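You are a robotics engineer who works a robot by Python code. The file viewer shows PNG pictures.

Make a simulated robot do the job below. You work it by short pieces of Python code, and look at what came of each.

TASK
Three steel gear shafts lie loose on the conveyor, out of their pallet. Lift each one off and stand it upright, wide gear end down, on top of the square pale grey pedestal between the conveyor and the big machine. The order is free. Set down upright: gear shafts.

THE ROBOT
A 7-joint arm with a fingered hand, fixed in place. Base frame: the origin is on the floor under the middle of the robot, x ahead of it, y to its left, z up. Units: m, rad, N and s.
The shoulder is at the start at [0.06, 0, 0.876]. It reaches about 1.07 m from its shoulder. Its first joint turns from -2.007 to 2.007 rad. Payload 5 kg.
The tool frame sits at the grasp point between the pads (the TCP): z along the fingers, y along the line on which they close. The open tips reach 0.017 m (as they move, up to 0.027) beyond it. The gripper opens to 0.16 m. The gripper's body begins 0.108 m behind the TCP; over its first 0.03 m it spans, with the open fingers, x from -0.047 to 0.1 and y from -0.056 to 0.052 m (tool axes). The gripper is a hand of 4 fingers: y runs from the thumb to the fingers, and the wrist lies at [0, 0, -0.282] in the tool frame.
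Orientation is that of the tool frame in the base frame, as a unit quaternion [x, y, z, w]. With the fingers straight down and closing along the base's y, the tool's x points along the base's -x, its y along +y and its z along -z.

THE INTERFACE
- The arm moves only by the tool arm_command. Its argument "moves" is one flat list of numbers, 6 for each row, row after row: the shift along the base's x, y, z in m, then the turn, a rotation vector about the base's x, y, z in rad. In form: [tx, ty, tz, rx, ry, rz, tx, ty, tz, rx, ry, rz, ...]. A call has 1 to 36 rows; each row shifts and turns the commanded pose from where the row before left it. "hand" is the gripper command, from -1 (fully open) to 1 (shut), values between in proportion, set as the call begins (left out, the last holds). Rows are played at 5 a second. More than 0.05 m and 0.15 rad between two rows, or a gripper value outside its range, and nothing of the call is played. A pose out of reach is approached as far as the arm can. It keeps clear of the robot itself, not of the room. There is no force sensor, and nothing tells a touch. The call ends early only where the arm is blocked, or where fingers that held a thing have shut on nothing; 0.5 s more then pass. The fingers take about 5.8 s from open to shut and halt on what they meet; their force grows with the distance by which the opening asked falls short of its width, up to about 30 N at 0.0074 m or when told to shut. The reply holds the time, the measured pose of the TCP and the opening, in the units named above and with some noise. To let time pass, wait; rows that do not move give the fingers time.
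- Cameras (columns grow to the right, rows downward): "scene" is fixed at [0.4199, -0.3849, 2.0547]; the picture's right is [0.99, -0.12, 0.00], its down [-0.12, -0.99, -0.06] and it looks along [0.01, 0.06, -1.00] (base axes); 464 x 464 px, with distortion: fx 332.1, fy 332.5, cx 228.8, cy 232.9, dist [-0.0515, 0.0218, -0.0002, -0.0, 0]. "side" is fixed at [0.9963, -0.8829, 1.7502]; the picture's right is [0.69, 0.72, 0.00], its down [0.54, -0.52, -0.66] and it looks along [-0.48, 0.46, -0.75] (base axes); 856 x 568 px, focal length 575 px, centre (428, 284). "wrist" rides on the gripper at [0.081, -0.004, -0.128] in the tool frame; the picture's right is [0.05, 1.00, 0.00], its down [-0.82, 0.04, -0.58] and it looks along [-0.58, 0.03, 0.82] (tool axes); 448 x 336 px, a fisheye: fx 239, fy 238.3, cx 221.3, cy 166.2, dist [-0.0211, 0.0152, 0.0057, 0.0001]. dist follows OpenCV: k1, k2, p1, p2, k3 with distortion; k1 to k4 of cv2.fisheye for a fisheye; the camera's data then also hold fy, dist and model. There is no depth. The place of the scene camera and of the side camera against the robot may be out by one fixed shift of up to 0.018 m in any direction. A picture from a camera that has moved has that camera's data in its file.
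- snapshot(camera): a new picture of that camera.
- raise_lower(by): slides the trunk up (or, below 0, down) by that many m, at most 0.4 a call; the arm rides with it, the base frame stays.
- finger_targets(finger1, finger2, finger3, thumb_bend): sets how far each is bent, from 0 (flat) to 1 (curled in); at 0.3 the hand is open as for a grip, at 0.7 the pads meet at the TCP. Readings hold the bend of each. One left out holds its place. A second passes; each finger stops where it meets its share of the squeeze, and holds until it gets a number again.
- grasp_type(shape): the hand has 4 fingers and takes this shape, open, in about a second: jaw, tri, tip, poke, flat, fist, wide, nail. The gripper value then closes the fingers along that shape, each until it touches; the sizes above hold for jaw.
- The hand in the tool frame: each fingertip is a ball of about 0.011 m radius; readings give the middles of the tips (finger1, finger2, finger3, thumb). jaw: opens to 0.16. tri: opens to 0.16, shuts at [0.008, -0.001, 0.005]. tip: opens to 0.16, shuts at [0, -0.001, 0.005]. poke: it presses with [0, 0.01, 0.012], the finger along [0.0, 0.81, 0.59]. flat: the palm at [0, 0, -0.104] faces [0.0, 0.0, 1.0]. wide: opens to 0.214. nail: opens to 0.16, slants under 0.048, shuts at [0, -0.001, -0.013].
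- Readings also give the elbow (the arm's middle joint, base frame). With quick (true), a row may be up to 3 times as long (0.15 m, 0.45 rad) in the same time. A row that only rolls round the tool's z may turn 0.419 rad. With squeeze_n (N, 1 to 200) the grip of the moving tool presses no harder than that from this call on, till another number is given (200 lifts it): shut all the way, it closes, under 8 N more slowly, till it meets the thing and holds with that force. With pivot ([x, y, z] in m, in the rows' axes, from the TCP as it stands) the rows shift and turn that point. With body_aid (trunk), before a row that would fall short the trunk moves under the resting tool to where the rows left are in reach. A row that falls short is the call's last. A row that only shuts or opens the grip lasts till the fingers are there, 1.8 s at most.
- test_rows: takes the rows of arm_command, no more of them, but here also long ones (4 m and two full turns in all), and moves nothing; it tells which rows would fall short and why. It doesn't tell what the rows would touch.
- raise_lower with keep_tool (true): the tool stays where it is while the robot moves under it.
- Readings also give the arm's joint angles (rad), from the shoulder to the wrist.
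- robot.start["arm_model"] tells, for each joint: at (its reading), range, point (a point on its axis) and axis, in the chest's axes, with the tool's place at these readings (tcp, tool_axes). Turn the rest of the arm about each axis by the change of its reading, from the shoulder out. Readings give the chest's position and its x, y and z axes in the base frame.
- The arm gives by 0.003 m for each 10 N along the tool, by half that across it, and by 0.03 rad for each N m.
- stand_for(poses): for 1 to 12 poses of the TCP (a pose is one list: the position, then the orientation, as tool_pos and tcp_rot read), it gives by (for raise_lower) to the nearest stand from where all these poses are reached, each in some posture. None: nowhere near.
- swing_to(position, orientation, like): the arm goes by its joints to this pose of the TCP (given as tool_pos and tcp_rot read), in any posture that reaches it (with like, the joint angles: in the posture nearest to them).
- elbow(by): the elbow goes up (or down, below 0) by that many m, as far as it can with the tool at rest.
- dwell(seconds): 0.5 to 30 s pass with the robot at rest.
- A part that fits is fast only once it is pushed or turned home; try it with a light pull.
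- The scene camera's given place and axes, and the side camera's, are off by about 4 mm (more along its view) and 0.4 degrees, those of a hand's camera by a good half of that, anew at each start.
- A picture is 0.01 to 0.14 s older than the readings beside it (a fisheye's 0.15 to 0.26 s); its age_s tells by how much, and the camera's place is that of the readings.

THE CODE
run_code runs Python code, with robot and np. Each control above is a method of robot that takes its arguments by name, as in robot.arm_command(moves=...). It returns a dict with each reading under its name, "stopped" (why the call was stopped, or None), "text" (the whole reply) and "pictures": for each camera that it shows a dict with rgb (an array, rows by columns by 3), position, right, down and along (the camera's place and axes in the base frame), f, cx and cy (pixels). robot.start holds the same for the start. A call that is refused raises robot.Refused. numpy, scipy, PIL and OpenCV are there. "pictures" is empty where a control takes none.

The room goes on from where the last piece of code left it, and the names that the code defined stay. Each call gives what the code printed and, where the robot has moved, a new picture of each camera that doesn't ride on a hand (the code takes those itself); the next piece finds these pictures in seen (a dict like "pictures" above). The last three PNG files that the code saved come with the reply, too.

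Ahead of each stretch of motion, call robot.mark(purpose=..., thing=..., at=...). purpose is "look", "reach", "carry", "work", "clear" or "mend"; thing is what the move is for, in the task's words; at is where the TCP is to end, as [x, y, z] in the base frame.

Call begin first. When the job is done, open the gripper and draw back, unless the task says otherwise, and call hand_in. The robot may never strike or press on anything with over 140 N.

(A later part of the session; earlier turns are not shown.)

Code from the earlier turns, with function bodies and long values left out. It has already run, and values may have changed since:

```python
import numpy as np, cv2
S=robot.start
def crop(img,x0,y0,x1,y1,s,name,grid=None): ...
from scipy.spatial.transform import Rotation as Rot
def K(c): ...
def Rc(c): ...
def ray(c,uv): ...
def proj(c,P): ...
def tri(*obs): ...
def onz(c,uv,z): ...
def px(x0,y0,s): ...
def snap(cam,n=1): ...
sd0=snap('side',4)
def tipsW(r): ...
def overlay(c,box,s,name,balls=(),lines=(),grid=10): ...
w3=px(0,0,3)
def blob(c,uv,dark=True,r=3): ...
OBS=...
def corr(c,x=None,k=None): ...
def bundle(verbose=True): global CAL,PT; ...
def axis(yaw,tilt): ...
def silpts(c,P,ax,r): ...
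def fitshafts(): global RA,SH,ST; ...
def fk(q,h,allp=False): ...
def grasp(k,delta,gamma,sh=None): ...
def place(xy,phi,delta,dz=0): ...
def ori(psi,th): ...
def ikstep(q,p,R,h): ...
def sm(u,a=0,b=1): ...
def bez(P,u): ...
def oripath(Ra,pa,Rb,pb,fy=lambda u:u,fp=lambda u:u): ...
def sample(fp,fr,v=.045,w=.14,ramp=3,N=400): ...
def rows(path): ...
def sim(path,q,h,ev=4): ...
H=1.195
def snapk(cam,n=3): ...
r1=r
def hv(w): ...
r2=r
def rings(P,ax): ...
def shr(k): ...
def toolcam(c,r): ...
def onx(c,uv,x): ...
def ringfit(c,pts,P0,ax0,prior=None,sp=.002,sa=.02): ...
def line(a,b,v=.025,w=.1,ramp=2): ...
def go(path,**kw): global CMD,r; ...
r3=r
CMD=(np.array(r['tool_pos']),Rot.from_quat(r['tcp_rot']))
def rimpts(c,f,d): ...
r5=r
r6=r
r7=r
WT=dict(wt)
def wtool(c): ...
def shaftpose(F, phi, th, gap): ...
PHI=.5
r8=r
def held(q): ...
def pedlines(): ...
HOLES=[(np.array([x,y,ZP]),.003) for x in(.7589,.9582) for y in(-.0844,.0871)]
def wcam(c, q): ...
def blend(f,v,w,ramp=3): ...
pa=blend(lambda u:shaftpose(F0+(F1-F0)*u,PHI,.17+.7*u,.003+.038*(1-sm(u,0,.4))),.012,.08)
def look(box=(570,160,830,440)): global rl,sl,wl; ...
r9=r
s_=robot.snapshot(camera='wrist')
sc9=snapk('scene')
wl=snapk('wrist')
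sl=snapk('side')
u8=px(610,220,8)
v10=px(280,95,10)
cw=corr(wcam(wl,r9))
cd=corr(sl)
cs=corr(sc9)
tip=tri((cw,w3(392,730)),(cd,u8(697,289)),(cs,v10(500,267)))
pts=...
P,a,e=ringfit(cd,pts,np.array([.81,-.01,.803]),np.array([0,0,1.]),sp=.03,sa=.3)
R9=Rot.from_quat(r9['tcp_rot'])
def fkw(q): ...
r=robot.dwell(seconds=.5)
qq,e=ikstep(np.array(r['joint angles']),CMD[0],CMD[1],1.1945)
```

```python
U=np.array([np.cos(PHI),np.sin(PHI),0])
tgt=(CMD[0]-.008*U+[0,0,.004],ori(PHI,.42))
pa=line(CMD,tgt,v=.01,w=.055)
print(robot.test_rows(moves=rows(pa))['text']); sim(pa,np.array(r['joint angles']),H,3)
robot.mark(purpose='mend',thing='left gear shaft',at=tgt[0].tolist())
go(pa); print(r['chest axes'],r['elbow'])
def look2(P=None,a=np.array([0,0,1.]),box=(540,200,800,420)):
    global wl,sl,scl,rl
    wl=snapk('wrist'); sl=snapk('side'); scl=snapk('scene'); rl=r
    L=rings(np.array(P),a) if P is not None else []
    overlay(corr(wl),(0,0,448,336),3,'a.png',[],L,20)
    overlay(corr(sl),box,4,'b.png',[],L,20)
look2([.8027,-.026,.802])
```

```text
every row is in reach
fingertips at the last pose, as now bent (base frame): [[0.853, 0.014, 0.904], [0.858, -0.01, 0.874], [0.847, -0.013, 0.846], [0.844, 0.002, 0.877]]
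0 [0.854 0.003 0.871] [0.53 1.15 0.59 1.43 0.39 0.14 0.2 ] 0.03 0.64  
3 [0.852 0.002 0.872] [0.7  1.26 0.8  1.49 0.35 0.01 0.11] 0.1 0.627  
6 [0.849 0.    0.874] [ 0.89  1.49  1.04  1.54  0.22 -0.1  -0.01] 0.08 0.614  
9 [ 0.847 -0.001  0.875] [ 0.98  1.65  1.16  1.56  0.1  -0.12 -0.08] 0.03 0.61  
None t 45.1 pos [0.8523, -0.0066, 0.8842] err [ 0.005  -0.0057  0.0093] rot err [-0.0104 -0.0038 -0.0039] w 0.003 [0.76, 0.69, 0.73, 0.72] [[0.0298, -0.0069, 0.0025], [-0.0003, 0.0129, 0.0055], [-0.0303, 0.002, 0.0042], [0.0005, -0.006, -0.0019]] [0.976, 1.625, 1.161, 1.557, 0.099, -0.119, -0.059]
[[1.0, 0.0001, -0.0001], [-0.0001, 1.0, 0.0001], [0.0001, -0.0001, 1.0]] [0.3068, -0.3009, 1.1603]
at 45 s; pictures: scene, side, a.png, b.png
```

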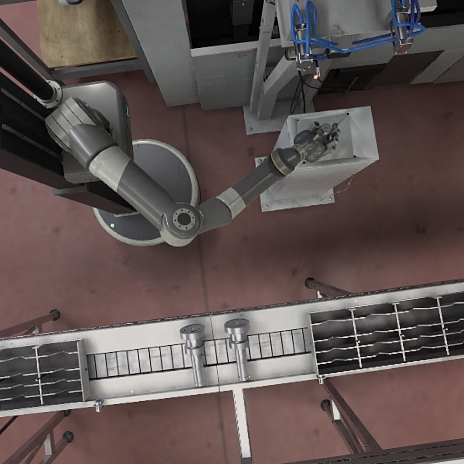

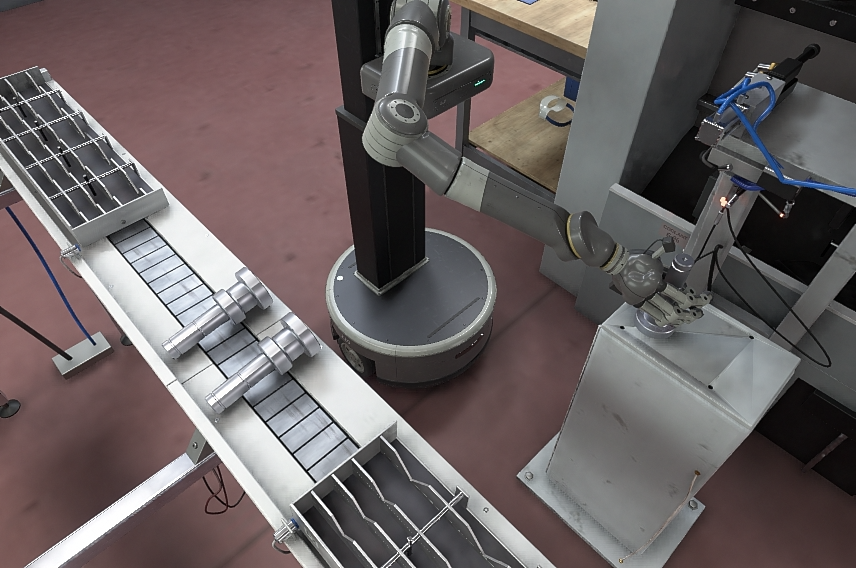

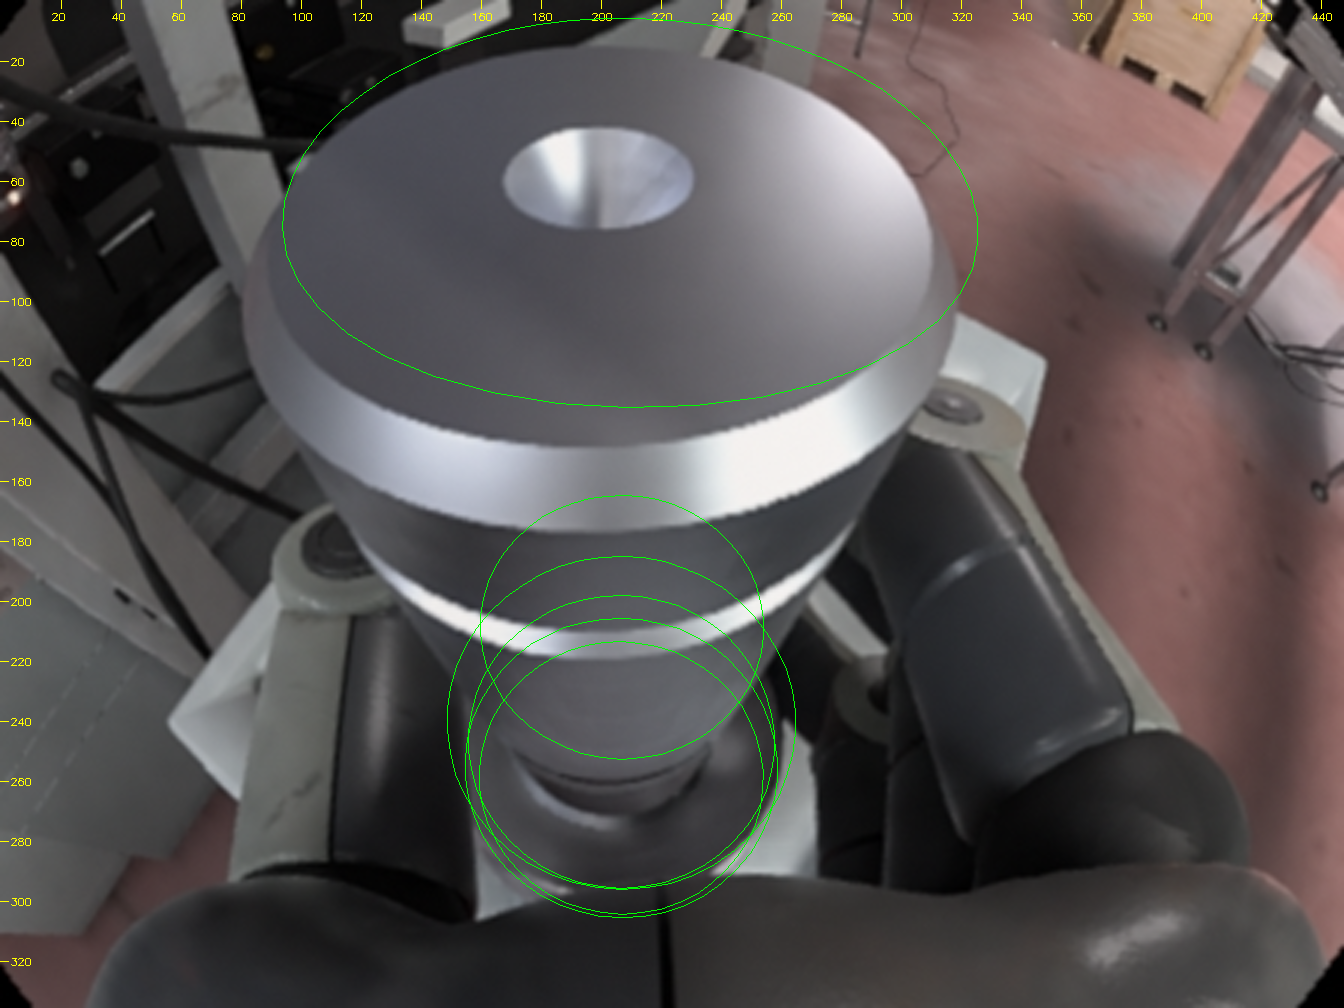

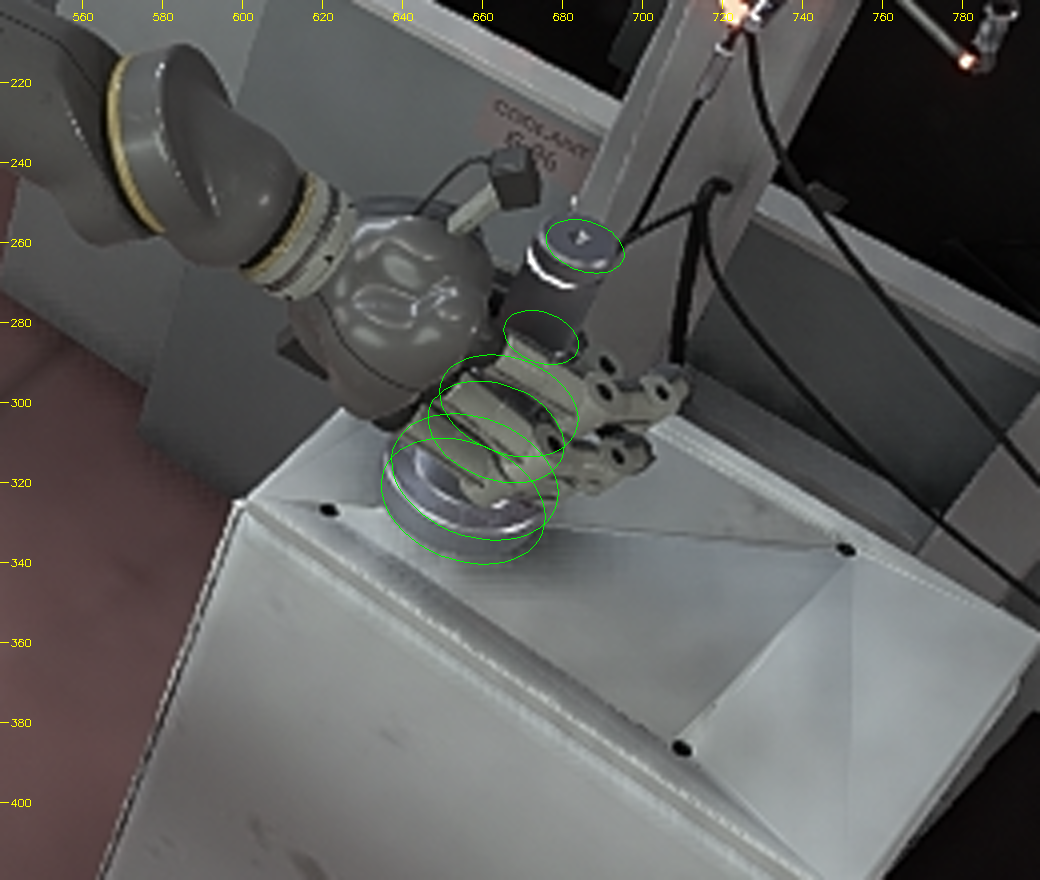

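```python
x4=px(540,200,4)
cw=corr(wcam(wl,r)); cd=corr(sl)
print(tri((cw,w3(598,176)),(cd,x4(581,238))), onz(cw,w3(598,176),.995))
FA=np.array([.8012,-.0262]); ZP=.802
def neck(xy,phi,dz=0,delta=.28):
    R=ori(phi,delta); u=np.array([np.cos(phi),np.sin(phi),0])
    return np.r_[xy,ZP+.0435+dz]+.002*u-R.apply([0,-.001,.005]),R
a0=CMD; b0=neck(FA,PHI,.014); print(b0[0])
n=21; dv=(b0[1]*a0[1].inv()).as_rotvec(); d=b0[0]-a0[0]
pa=[(a0[0]+d*[sm(u,.45,1),sm(u,.45,1),sm(u,.7,1)],Rot.from_rotvec(dv*sm(u))*a0[1]) for u in np.linspace(0,1,n+1)]
print(robot.test_rows(moves=rows(pa))['text'])
robot.mark(purpose='mend',thing='left gear shaft',at=neck(FA,PHI)[0].tolist())
go(pa,hand=hv(.104)); look2(np.r_[FA,ZP])
```

```text
(array([ 0.7992, -0.0254,  0.9946]), [array([-5.1, -8.4]), array([-0.5,  0.6])]) [ 0.7972 -0.0275  0.995 ]
[ 0.7992 -0.0284  0.8609]
every row is in reach
fingertips at the last pose, as now bent (base frame): [[0.806, -0.017, 0.89], [0.811, -0.037, 0.86], [0.798, -0.032, 0.832], [0.796, -0.024, 0.862]]
None t 50.5 pos [0.799, -0.029, 0.8612] err [-0.0002 -0.0006  0.0003] rot err [ 0.0018 -0.0011  0.0023] w 0.0996 [0.44, 0.44, 0.44, 0.45] [[0.0297, 0.0628, 0.0046], [0.0005, 0.0622, 0.0065], [-0.0301, 0.061, 0.0059], [-0.0001, -0.0646, 0.004]] [1.206, 1.902, 1.255, 1.655, -0.12, -0.059, -0.208]
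at 51 s; pictures: scene, side, a.png, b.png
```

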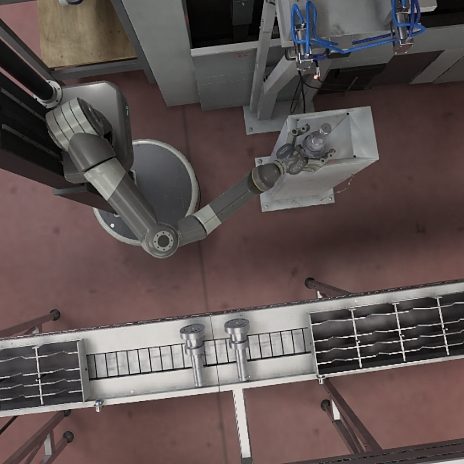

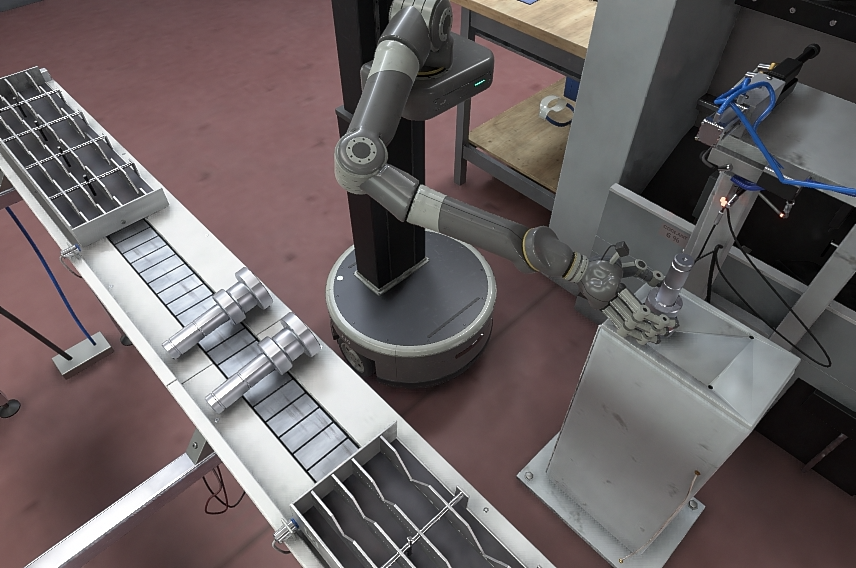

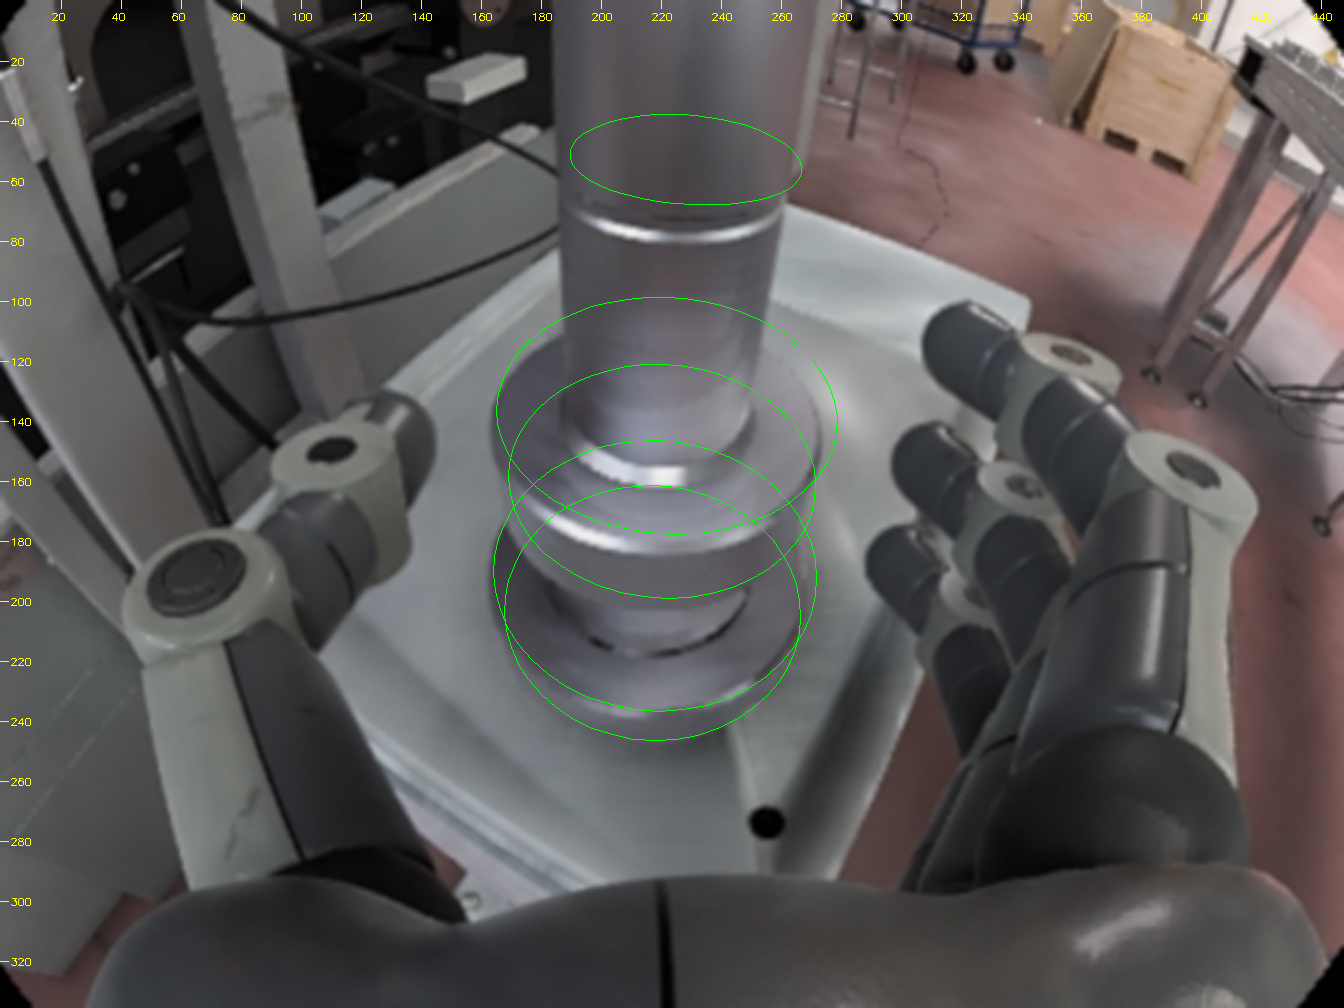

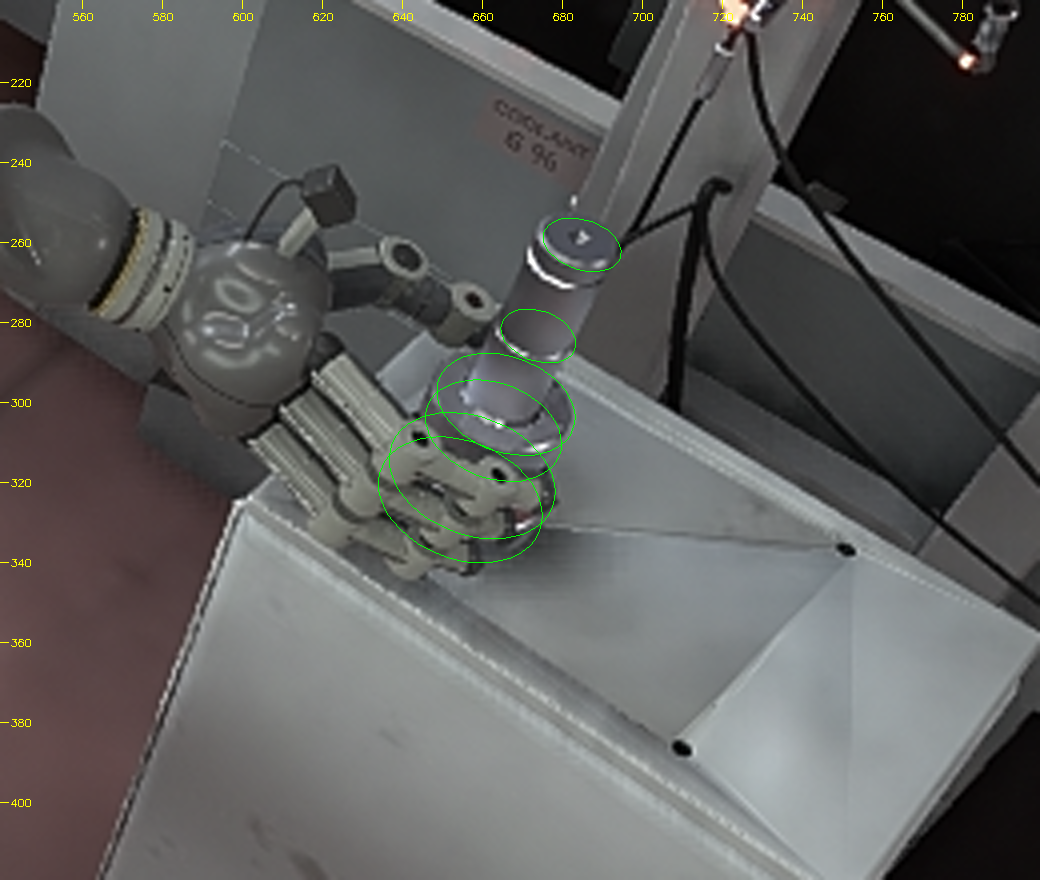

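```python
def wworld(c,pose):
    d=dict(WT); d['rgb']=c['rgb']; d['position']=pose[0]+pose[1].apply(WT['position'])
    for k in('right','down','along'): d[k]=pose[1].apply(WT[k])
    return d
cw=wworld(wl,CMD); print(cw['position'],corr(wl)['position'])
dd={'g':[(560,180),(675,229),(786,195)],'t2':[(491,430),(560,524),(660,550),(760,526),(822,440)],'b2':[(560,580),(660,610),(745,588)],'t1':[(490,590),(560,690),(650,716),(750,688),(808,590)],'b1':[(570,712),(655,738),(740,712)]}
P,a,e=ringfit(cw,rimpts(cw,w3,dd),np.r_[FA,ZP],np.array([0,0,1.]),sp=.01,sa=.002); print(P,a,e)
print(tri((cw,w3(767,823)),(corr(sd0),OBS['hNL'][1][1])),onz(cw,w3(767,823),.802))
overlay(cw,(100,0,360,300),3,'a.png',HOLES,rings(P,a),20)
FA=P[:2]
for xy,phi in[([.992,-.042],.3),([.992,-.042],.5),([.992,.046],.5)]:
    e_=neck(xy,phi,.004); print(xy,phi,robot.test_rows(moves=rows([CMD,neck(FA,PHI),e_]))['text']); sim(line(CMD,e_,v=.04),np.array(r['joint angles']),H,100)
```

```text
[ 0.7094 -0.0727  0.9748] [ 0.7093 -0.072   0.9747]
[ 0.8011 -0.0254  0.7974] [-0.0024 -0.0004  1.    ] [-0.1 -1.4 -0.1  0.5  1.1  1.5  0.4 -0.8  0.3  1.4  1.   0.7 -0.1  0.5
  0.9  0.6 -4.4 -2.3 -1.1 -0.   0.1 -0.5  0.8  0.9]
(array([ 0.7587, -0.0831,  0.8026]), [array([0. , 0.6]), array([0.3, 0. ])]) [ 0.7593 -0.0829  0.802 ]
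[0.992, -0.042] 0.3 every row is in reach
fingertips at the last pose, as now bent (base frame): [[1.023, -0.1, 0.879], [1.015, -0.101, 0.85], [1.007, -0.104, 0.821], [0.976, 0.019, 0.85]]
0 [ 0.799 -0.028  0.861] [ 1.21  1.9   1.25  1.66 -0.12 -0.06 -0.21] 0.0 0.585  
7 [ 0.99  -0.044  0.851] [ 0.69  1.95  1.5   0.93 -0.1   0.   -0.18] 0.07 0.732  
[0.992, -0.042] 0.5 every row is in reach
fingertips at the last pose, as now bent (base frame): [[1.034, -0.093, 0.879], [1.026, -0.096, 0.85], [1.019, -0.1, 0.821], [0.964, 0.015, 0.85]]
0 [ 0.799 -0.028  0.861] [ 1.21  1.9   1.25  1.66 -0.12 -0.06 -0.21] 0.0 0.585  
7 [ 0.99  -0.044  0.851] [ 0.61  1.91  1.46  0.68 -0.17  0.44 -0.31] 0.12 0.762  
[0.992, 0.046] 0.5 every row is in reach
fingertips at the last pose, as now bent (base frame): [[1.034, -0.005, 0.879], [1.026, -0.008, 0.85], [1.019, -0.012, 0.821], [0.964, 0.103, 0.85]]
0 [ 0.799 -0.028  0.861] [ 1.21  1.9   1.25  1.66 -0.12 -0.06 -0.21] 0.0 0.585  
8 [0.99  0.044 0.851] [ 0.57  1.93  1.47  0.82 -0.13  0.22 -0.24] 0.08 0.747
at 51 s; pictures: scene, side, a.png
```

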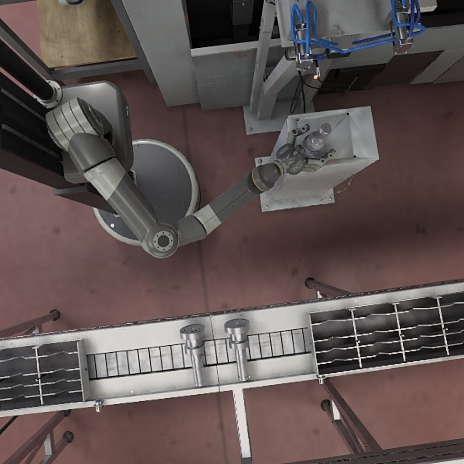

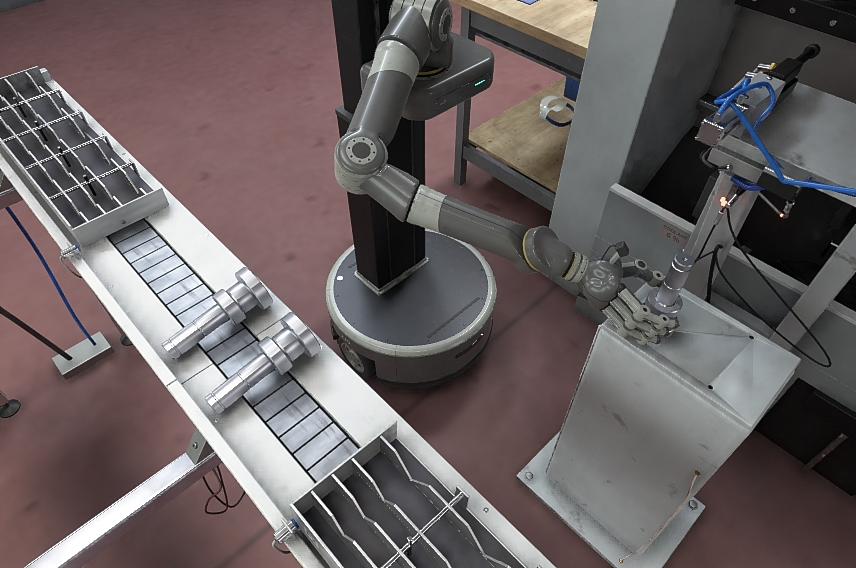

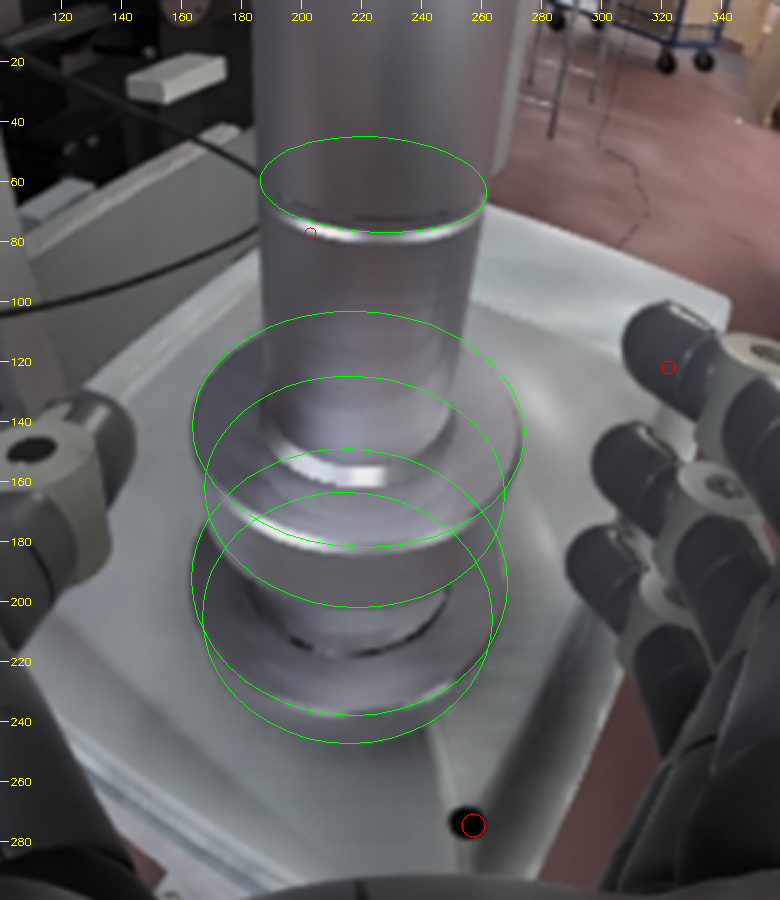

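```python
FA=np.array([.7997,-.0258])
g_=neck(FA,PHI,-.002); print(g_[0])
go(line(CMD,g_,v=.008,ramp=1))
go([CMD]*2,hand=1); print(r['chest axes']); look2(np.r_[FA,.80])
```

```text
[ 0.7977 -0.028   0.8449]
None t 52.2 pos [0.8009, -0.0277, 0.8456] err [0.0032 0.0003 0.0007] rot err [-0.0004 -0.0004 -0.002 ] w 0.0996 [0.44, 0.44, 0.44, 0.45] [[0.0297, 0.0628, 0.0046], [0.0005, 0.0622, 0.0065], [-0.0301, 0.061, 0.0059], [-0.0001, -0.0646, 0.004]] [1.203, 1.93, 1.246, 1.632, -0.374, -0.051, 0.016]
None t 55.3 pos [0.7993, -0.0265, 0.8457] err [0.0016 0.0015 0.0008] rot err [-0.0035  0.0004 -0.0013] w 0.0549 [0.57, 0.59, 0.52, 0.57] [[0.0294, 0.0378, 0.0068], [-0.0002, 0.0322, 0.0058], [-0.03, 0.0481, 0.0062], [-0.0009, -0.0381, 0.0042]] [1.204, 1.93, 1.244, 1.635, -0.374, -0.056, 0.016]
[[1.0, 0.0001, -0.0002], [-0.0001, 1.0, 0.0], [0.0002, 0.0, 1.0]]
at 55 s; pictures: scene, side, a.png, b.png
```

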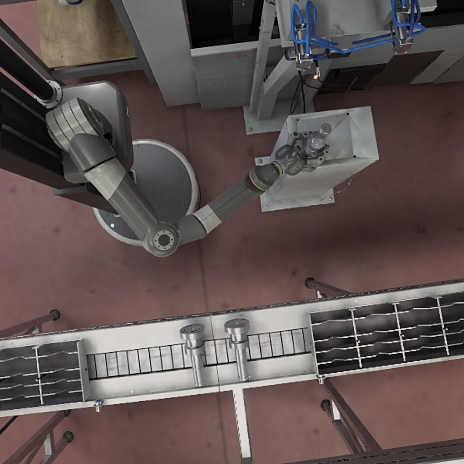

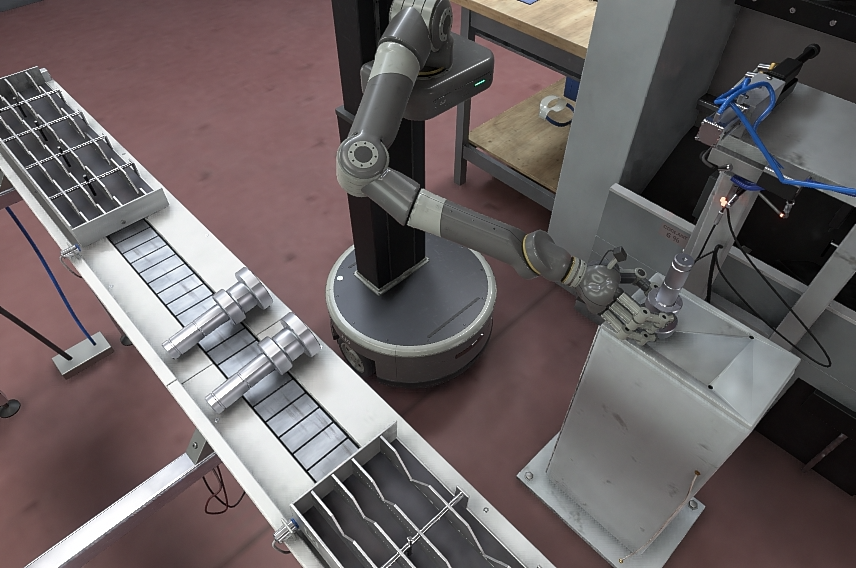

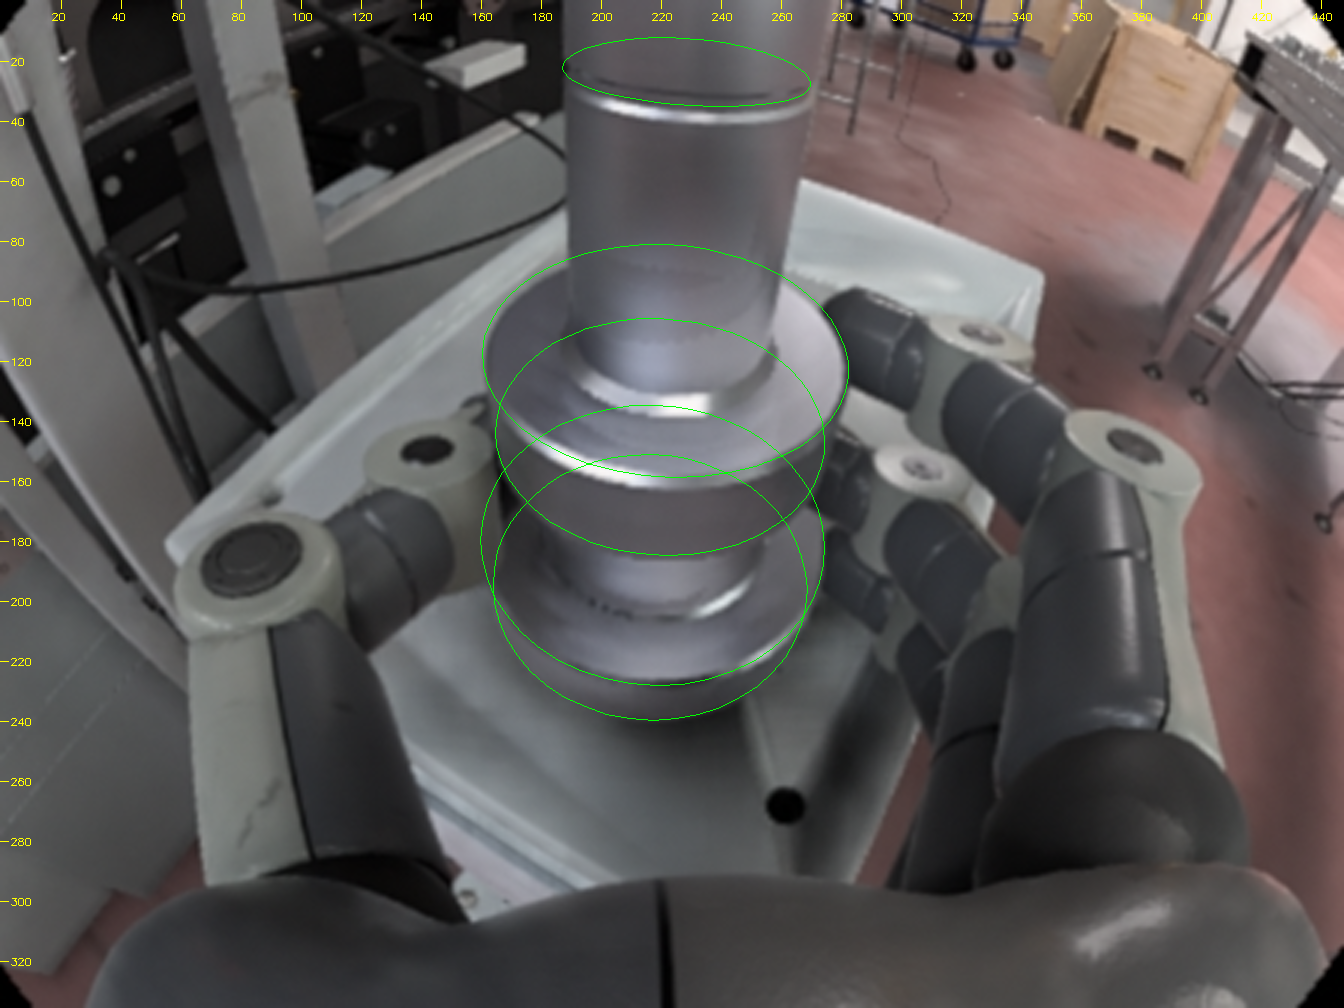

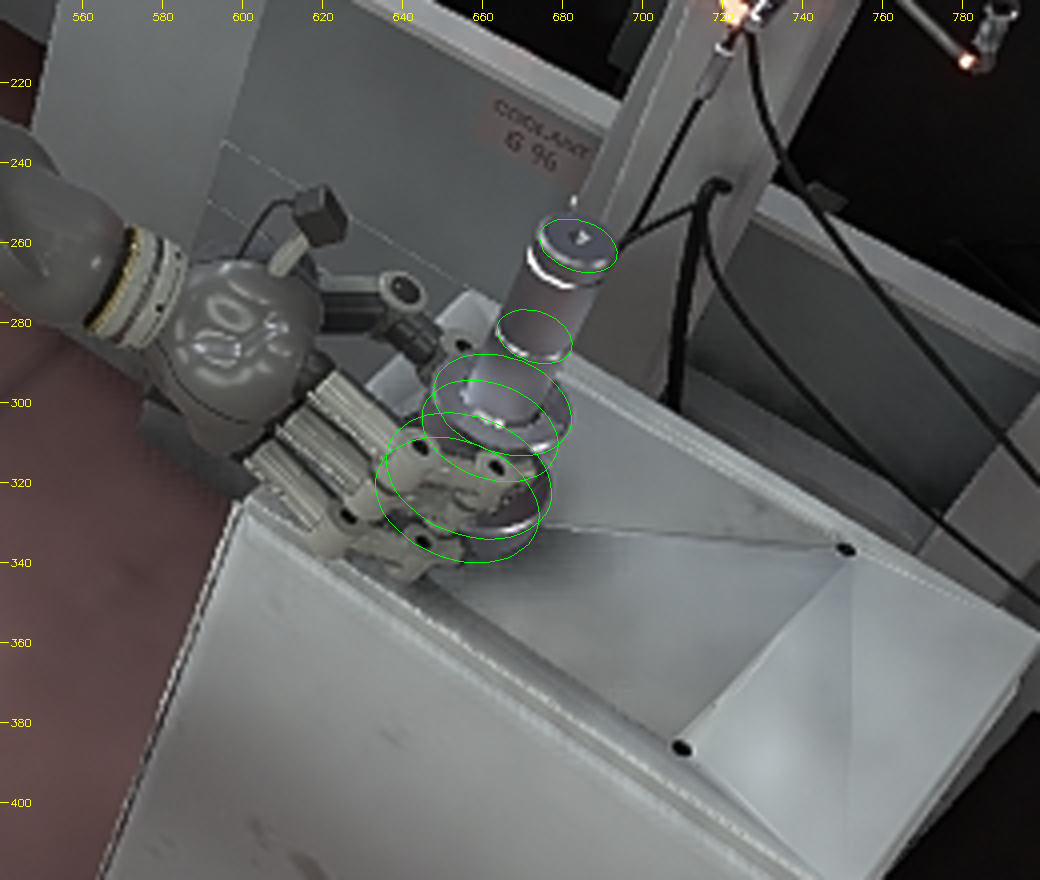

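```python
PA_=[.99,.043]
robot.mark(purpose='carry',thing='left gear shaft',at=neck(PA_,PHI,-.002)[0].tolist())
rg=r; Ri=CMD[1].inv(); NP,NA=Ri.apply(np.r_[FA,.7995]-np.array(r['tool_pos'])),Ri.apply([0,0,1.])
go(line(CMD,neck(FA,PHI,.013),v=.004,ramp=1)); print(r['chest axes'])
Rr=Rot.from_quat(r['tcp_rot']); look2(np.array(r['tool_pos'])+Rr.apply(NP),Rr.apply(NA))
```

```text
None t 56.8 pos [0.8016, -0.0275, 0.8563] err [ 0.0039  0.0005 -0.0036] rot err [-0.0034  0.0079  0.0027] w 0.0548 [0.56, 0.59, 0.52, 0.57] [[0.0294, 0.0378, 0.0068], [-0.0002, 0.0322, 0.0058], [-0.0299, 0.0474, 0.0057], [-0.0009, -0.0381, 0.0042]] [1.201, 1.887, 1.237, 1.66, -0.346, -0.07, 0.037]
[[1.0, 0.0, -0.0027], [0.0, 1.0, 0.0001], [0.0027, -0.0001, 1.0]]
at 57 s; pictures: scene, side, a.png, b.png
```

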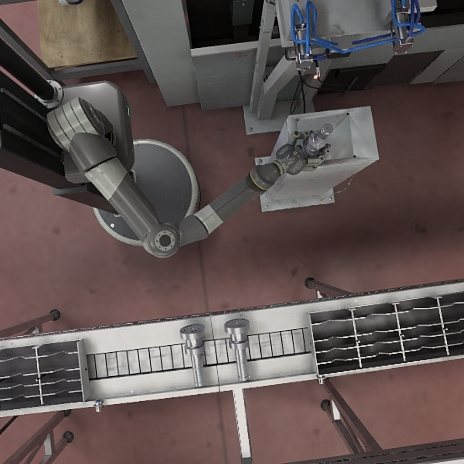

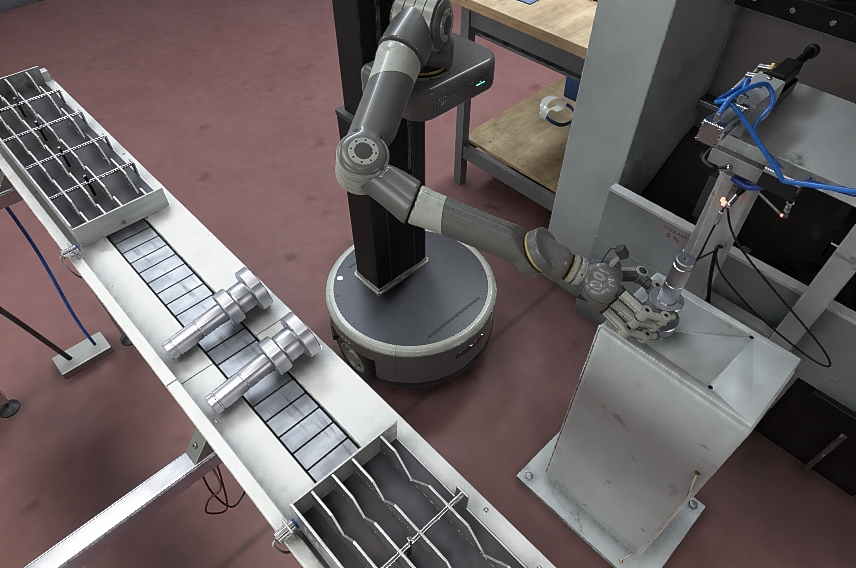

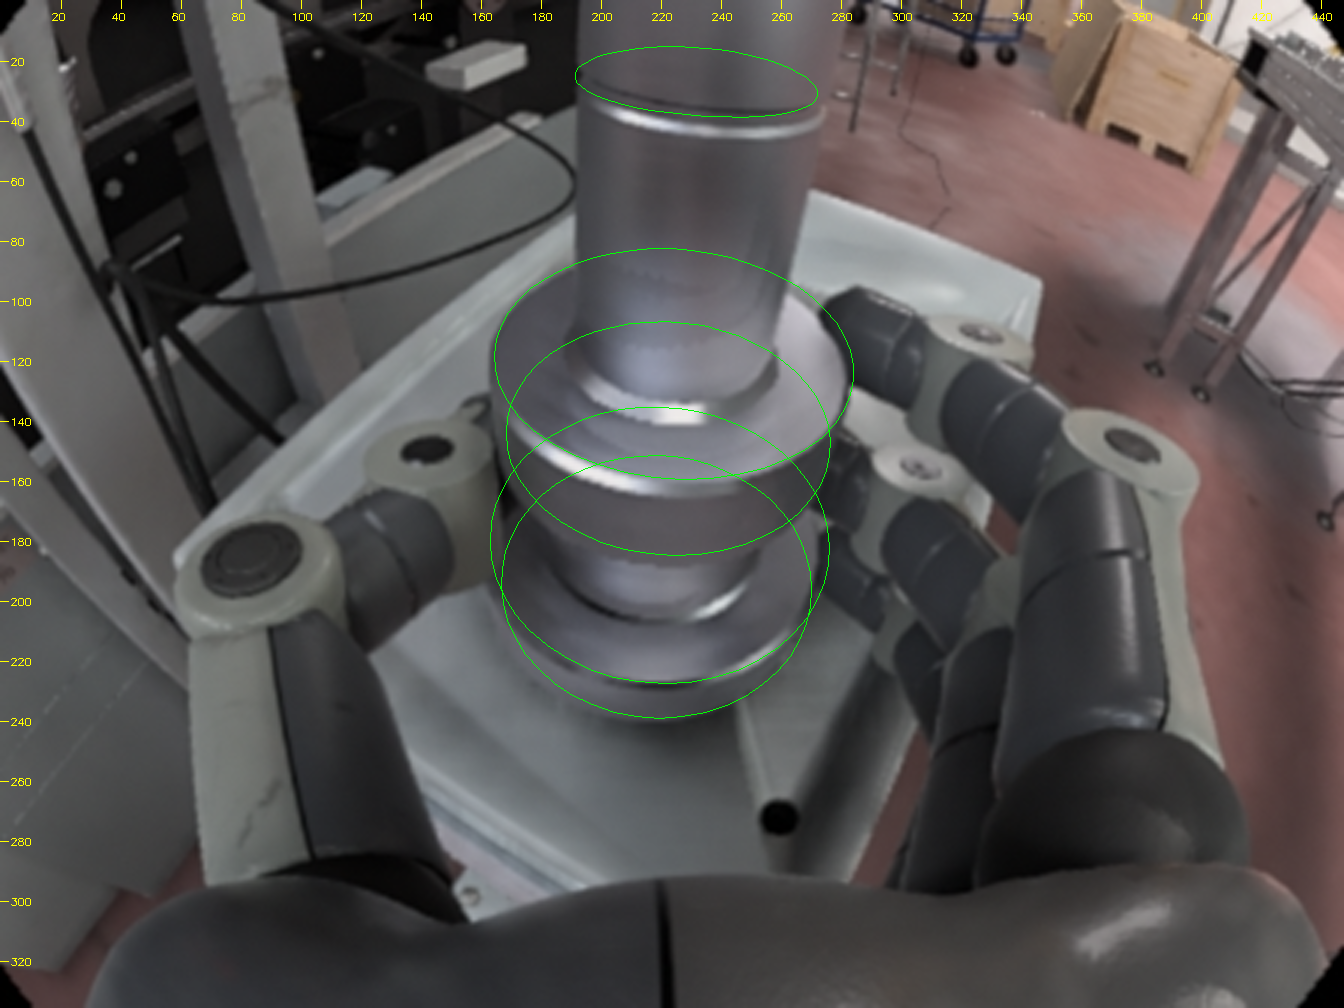

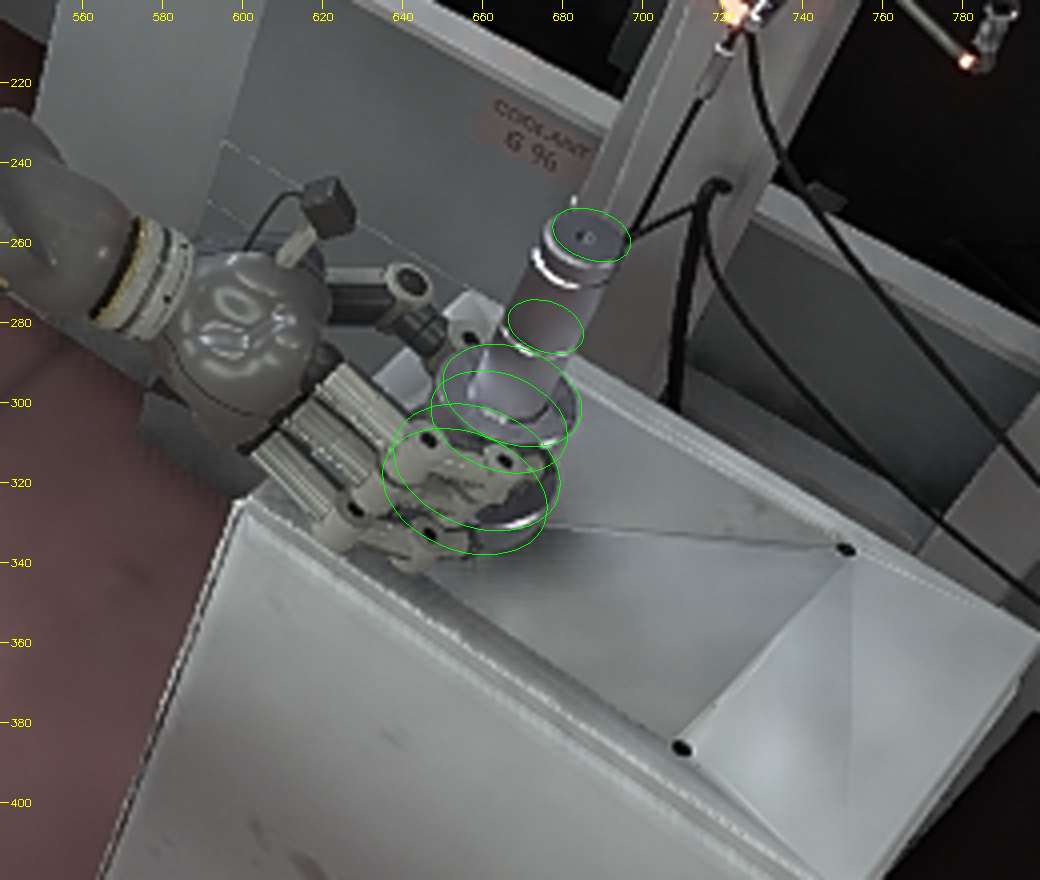

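```python
def glide(a,b,v=.025):
    dv=(b[1]*a[1].inv()).as_rotvec(); d=b[0]-a[0]; n=int(np.ceil(np.linalg.norm(d)*1.5/v/.85))
    return [(a[0]+d*[sm(u,0,.85),sm(u,0,.85),sm(u,.68,1)],Rot.from_rotvec(dv*sm(u,0,.85))*a[1]) for u in np.linspace(0,1,n+1)]
pa=glide(CMD,neck(np.array(PA_)-[.002,0],PHI,-.0025),.028); print(len(pa),robot.test_rows(moves=rows(pa))['text'])
go(pa); print(r['chest axes']); look2(np.r_[PA_,.80],box=(596,200,856,440))
```

```text
14 every row is in reach
fingertips at the last pose, as now bent (base frame): [[1.018, 0.014, 0.872], [1.008, 0.015, 0.843], [1.008, -0.002, 0.815], [0.973, 0.076, 0.844]]
None t 61.5 pos [0.9874, 0.0443, 0.8482] err [0.0014 0.0035 0.0038] rot err [-0.0102 -0.0058  0.0024] w 0.0543 [0.56, 0.59, 0.52, 0.57] [[0.0303, 0.0374, 0.0068], [-0.0002, 0.0322, 0.0058], [-0.0299, 0.0474, 0.0057], [0.0002, -0.0393, 0.0048]] [0.456, 1.667, 0.831, 0.834, -1.623, -0.438, 2.21]
[[1.0, 0.0004, -0.0015], [-0.0004, 1.0, -0.0002], [0.0015, 0.0002, 1.0]]
at 62 s; pictures: scene, side, a.png, b.png
```

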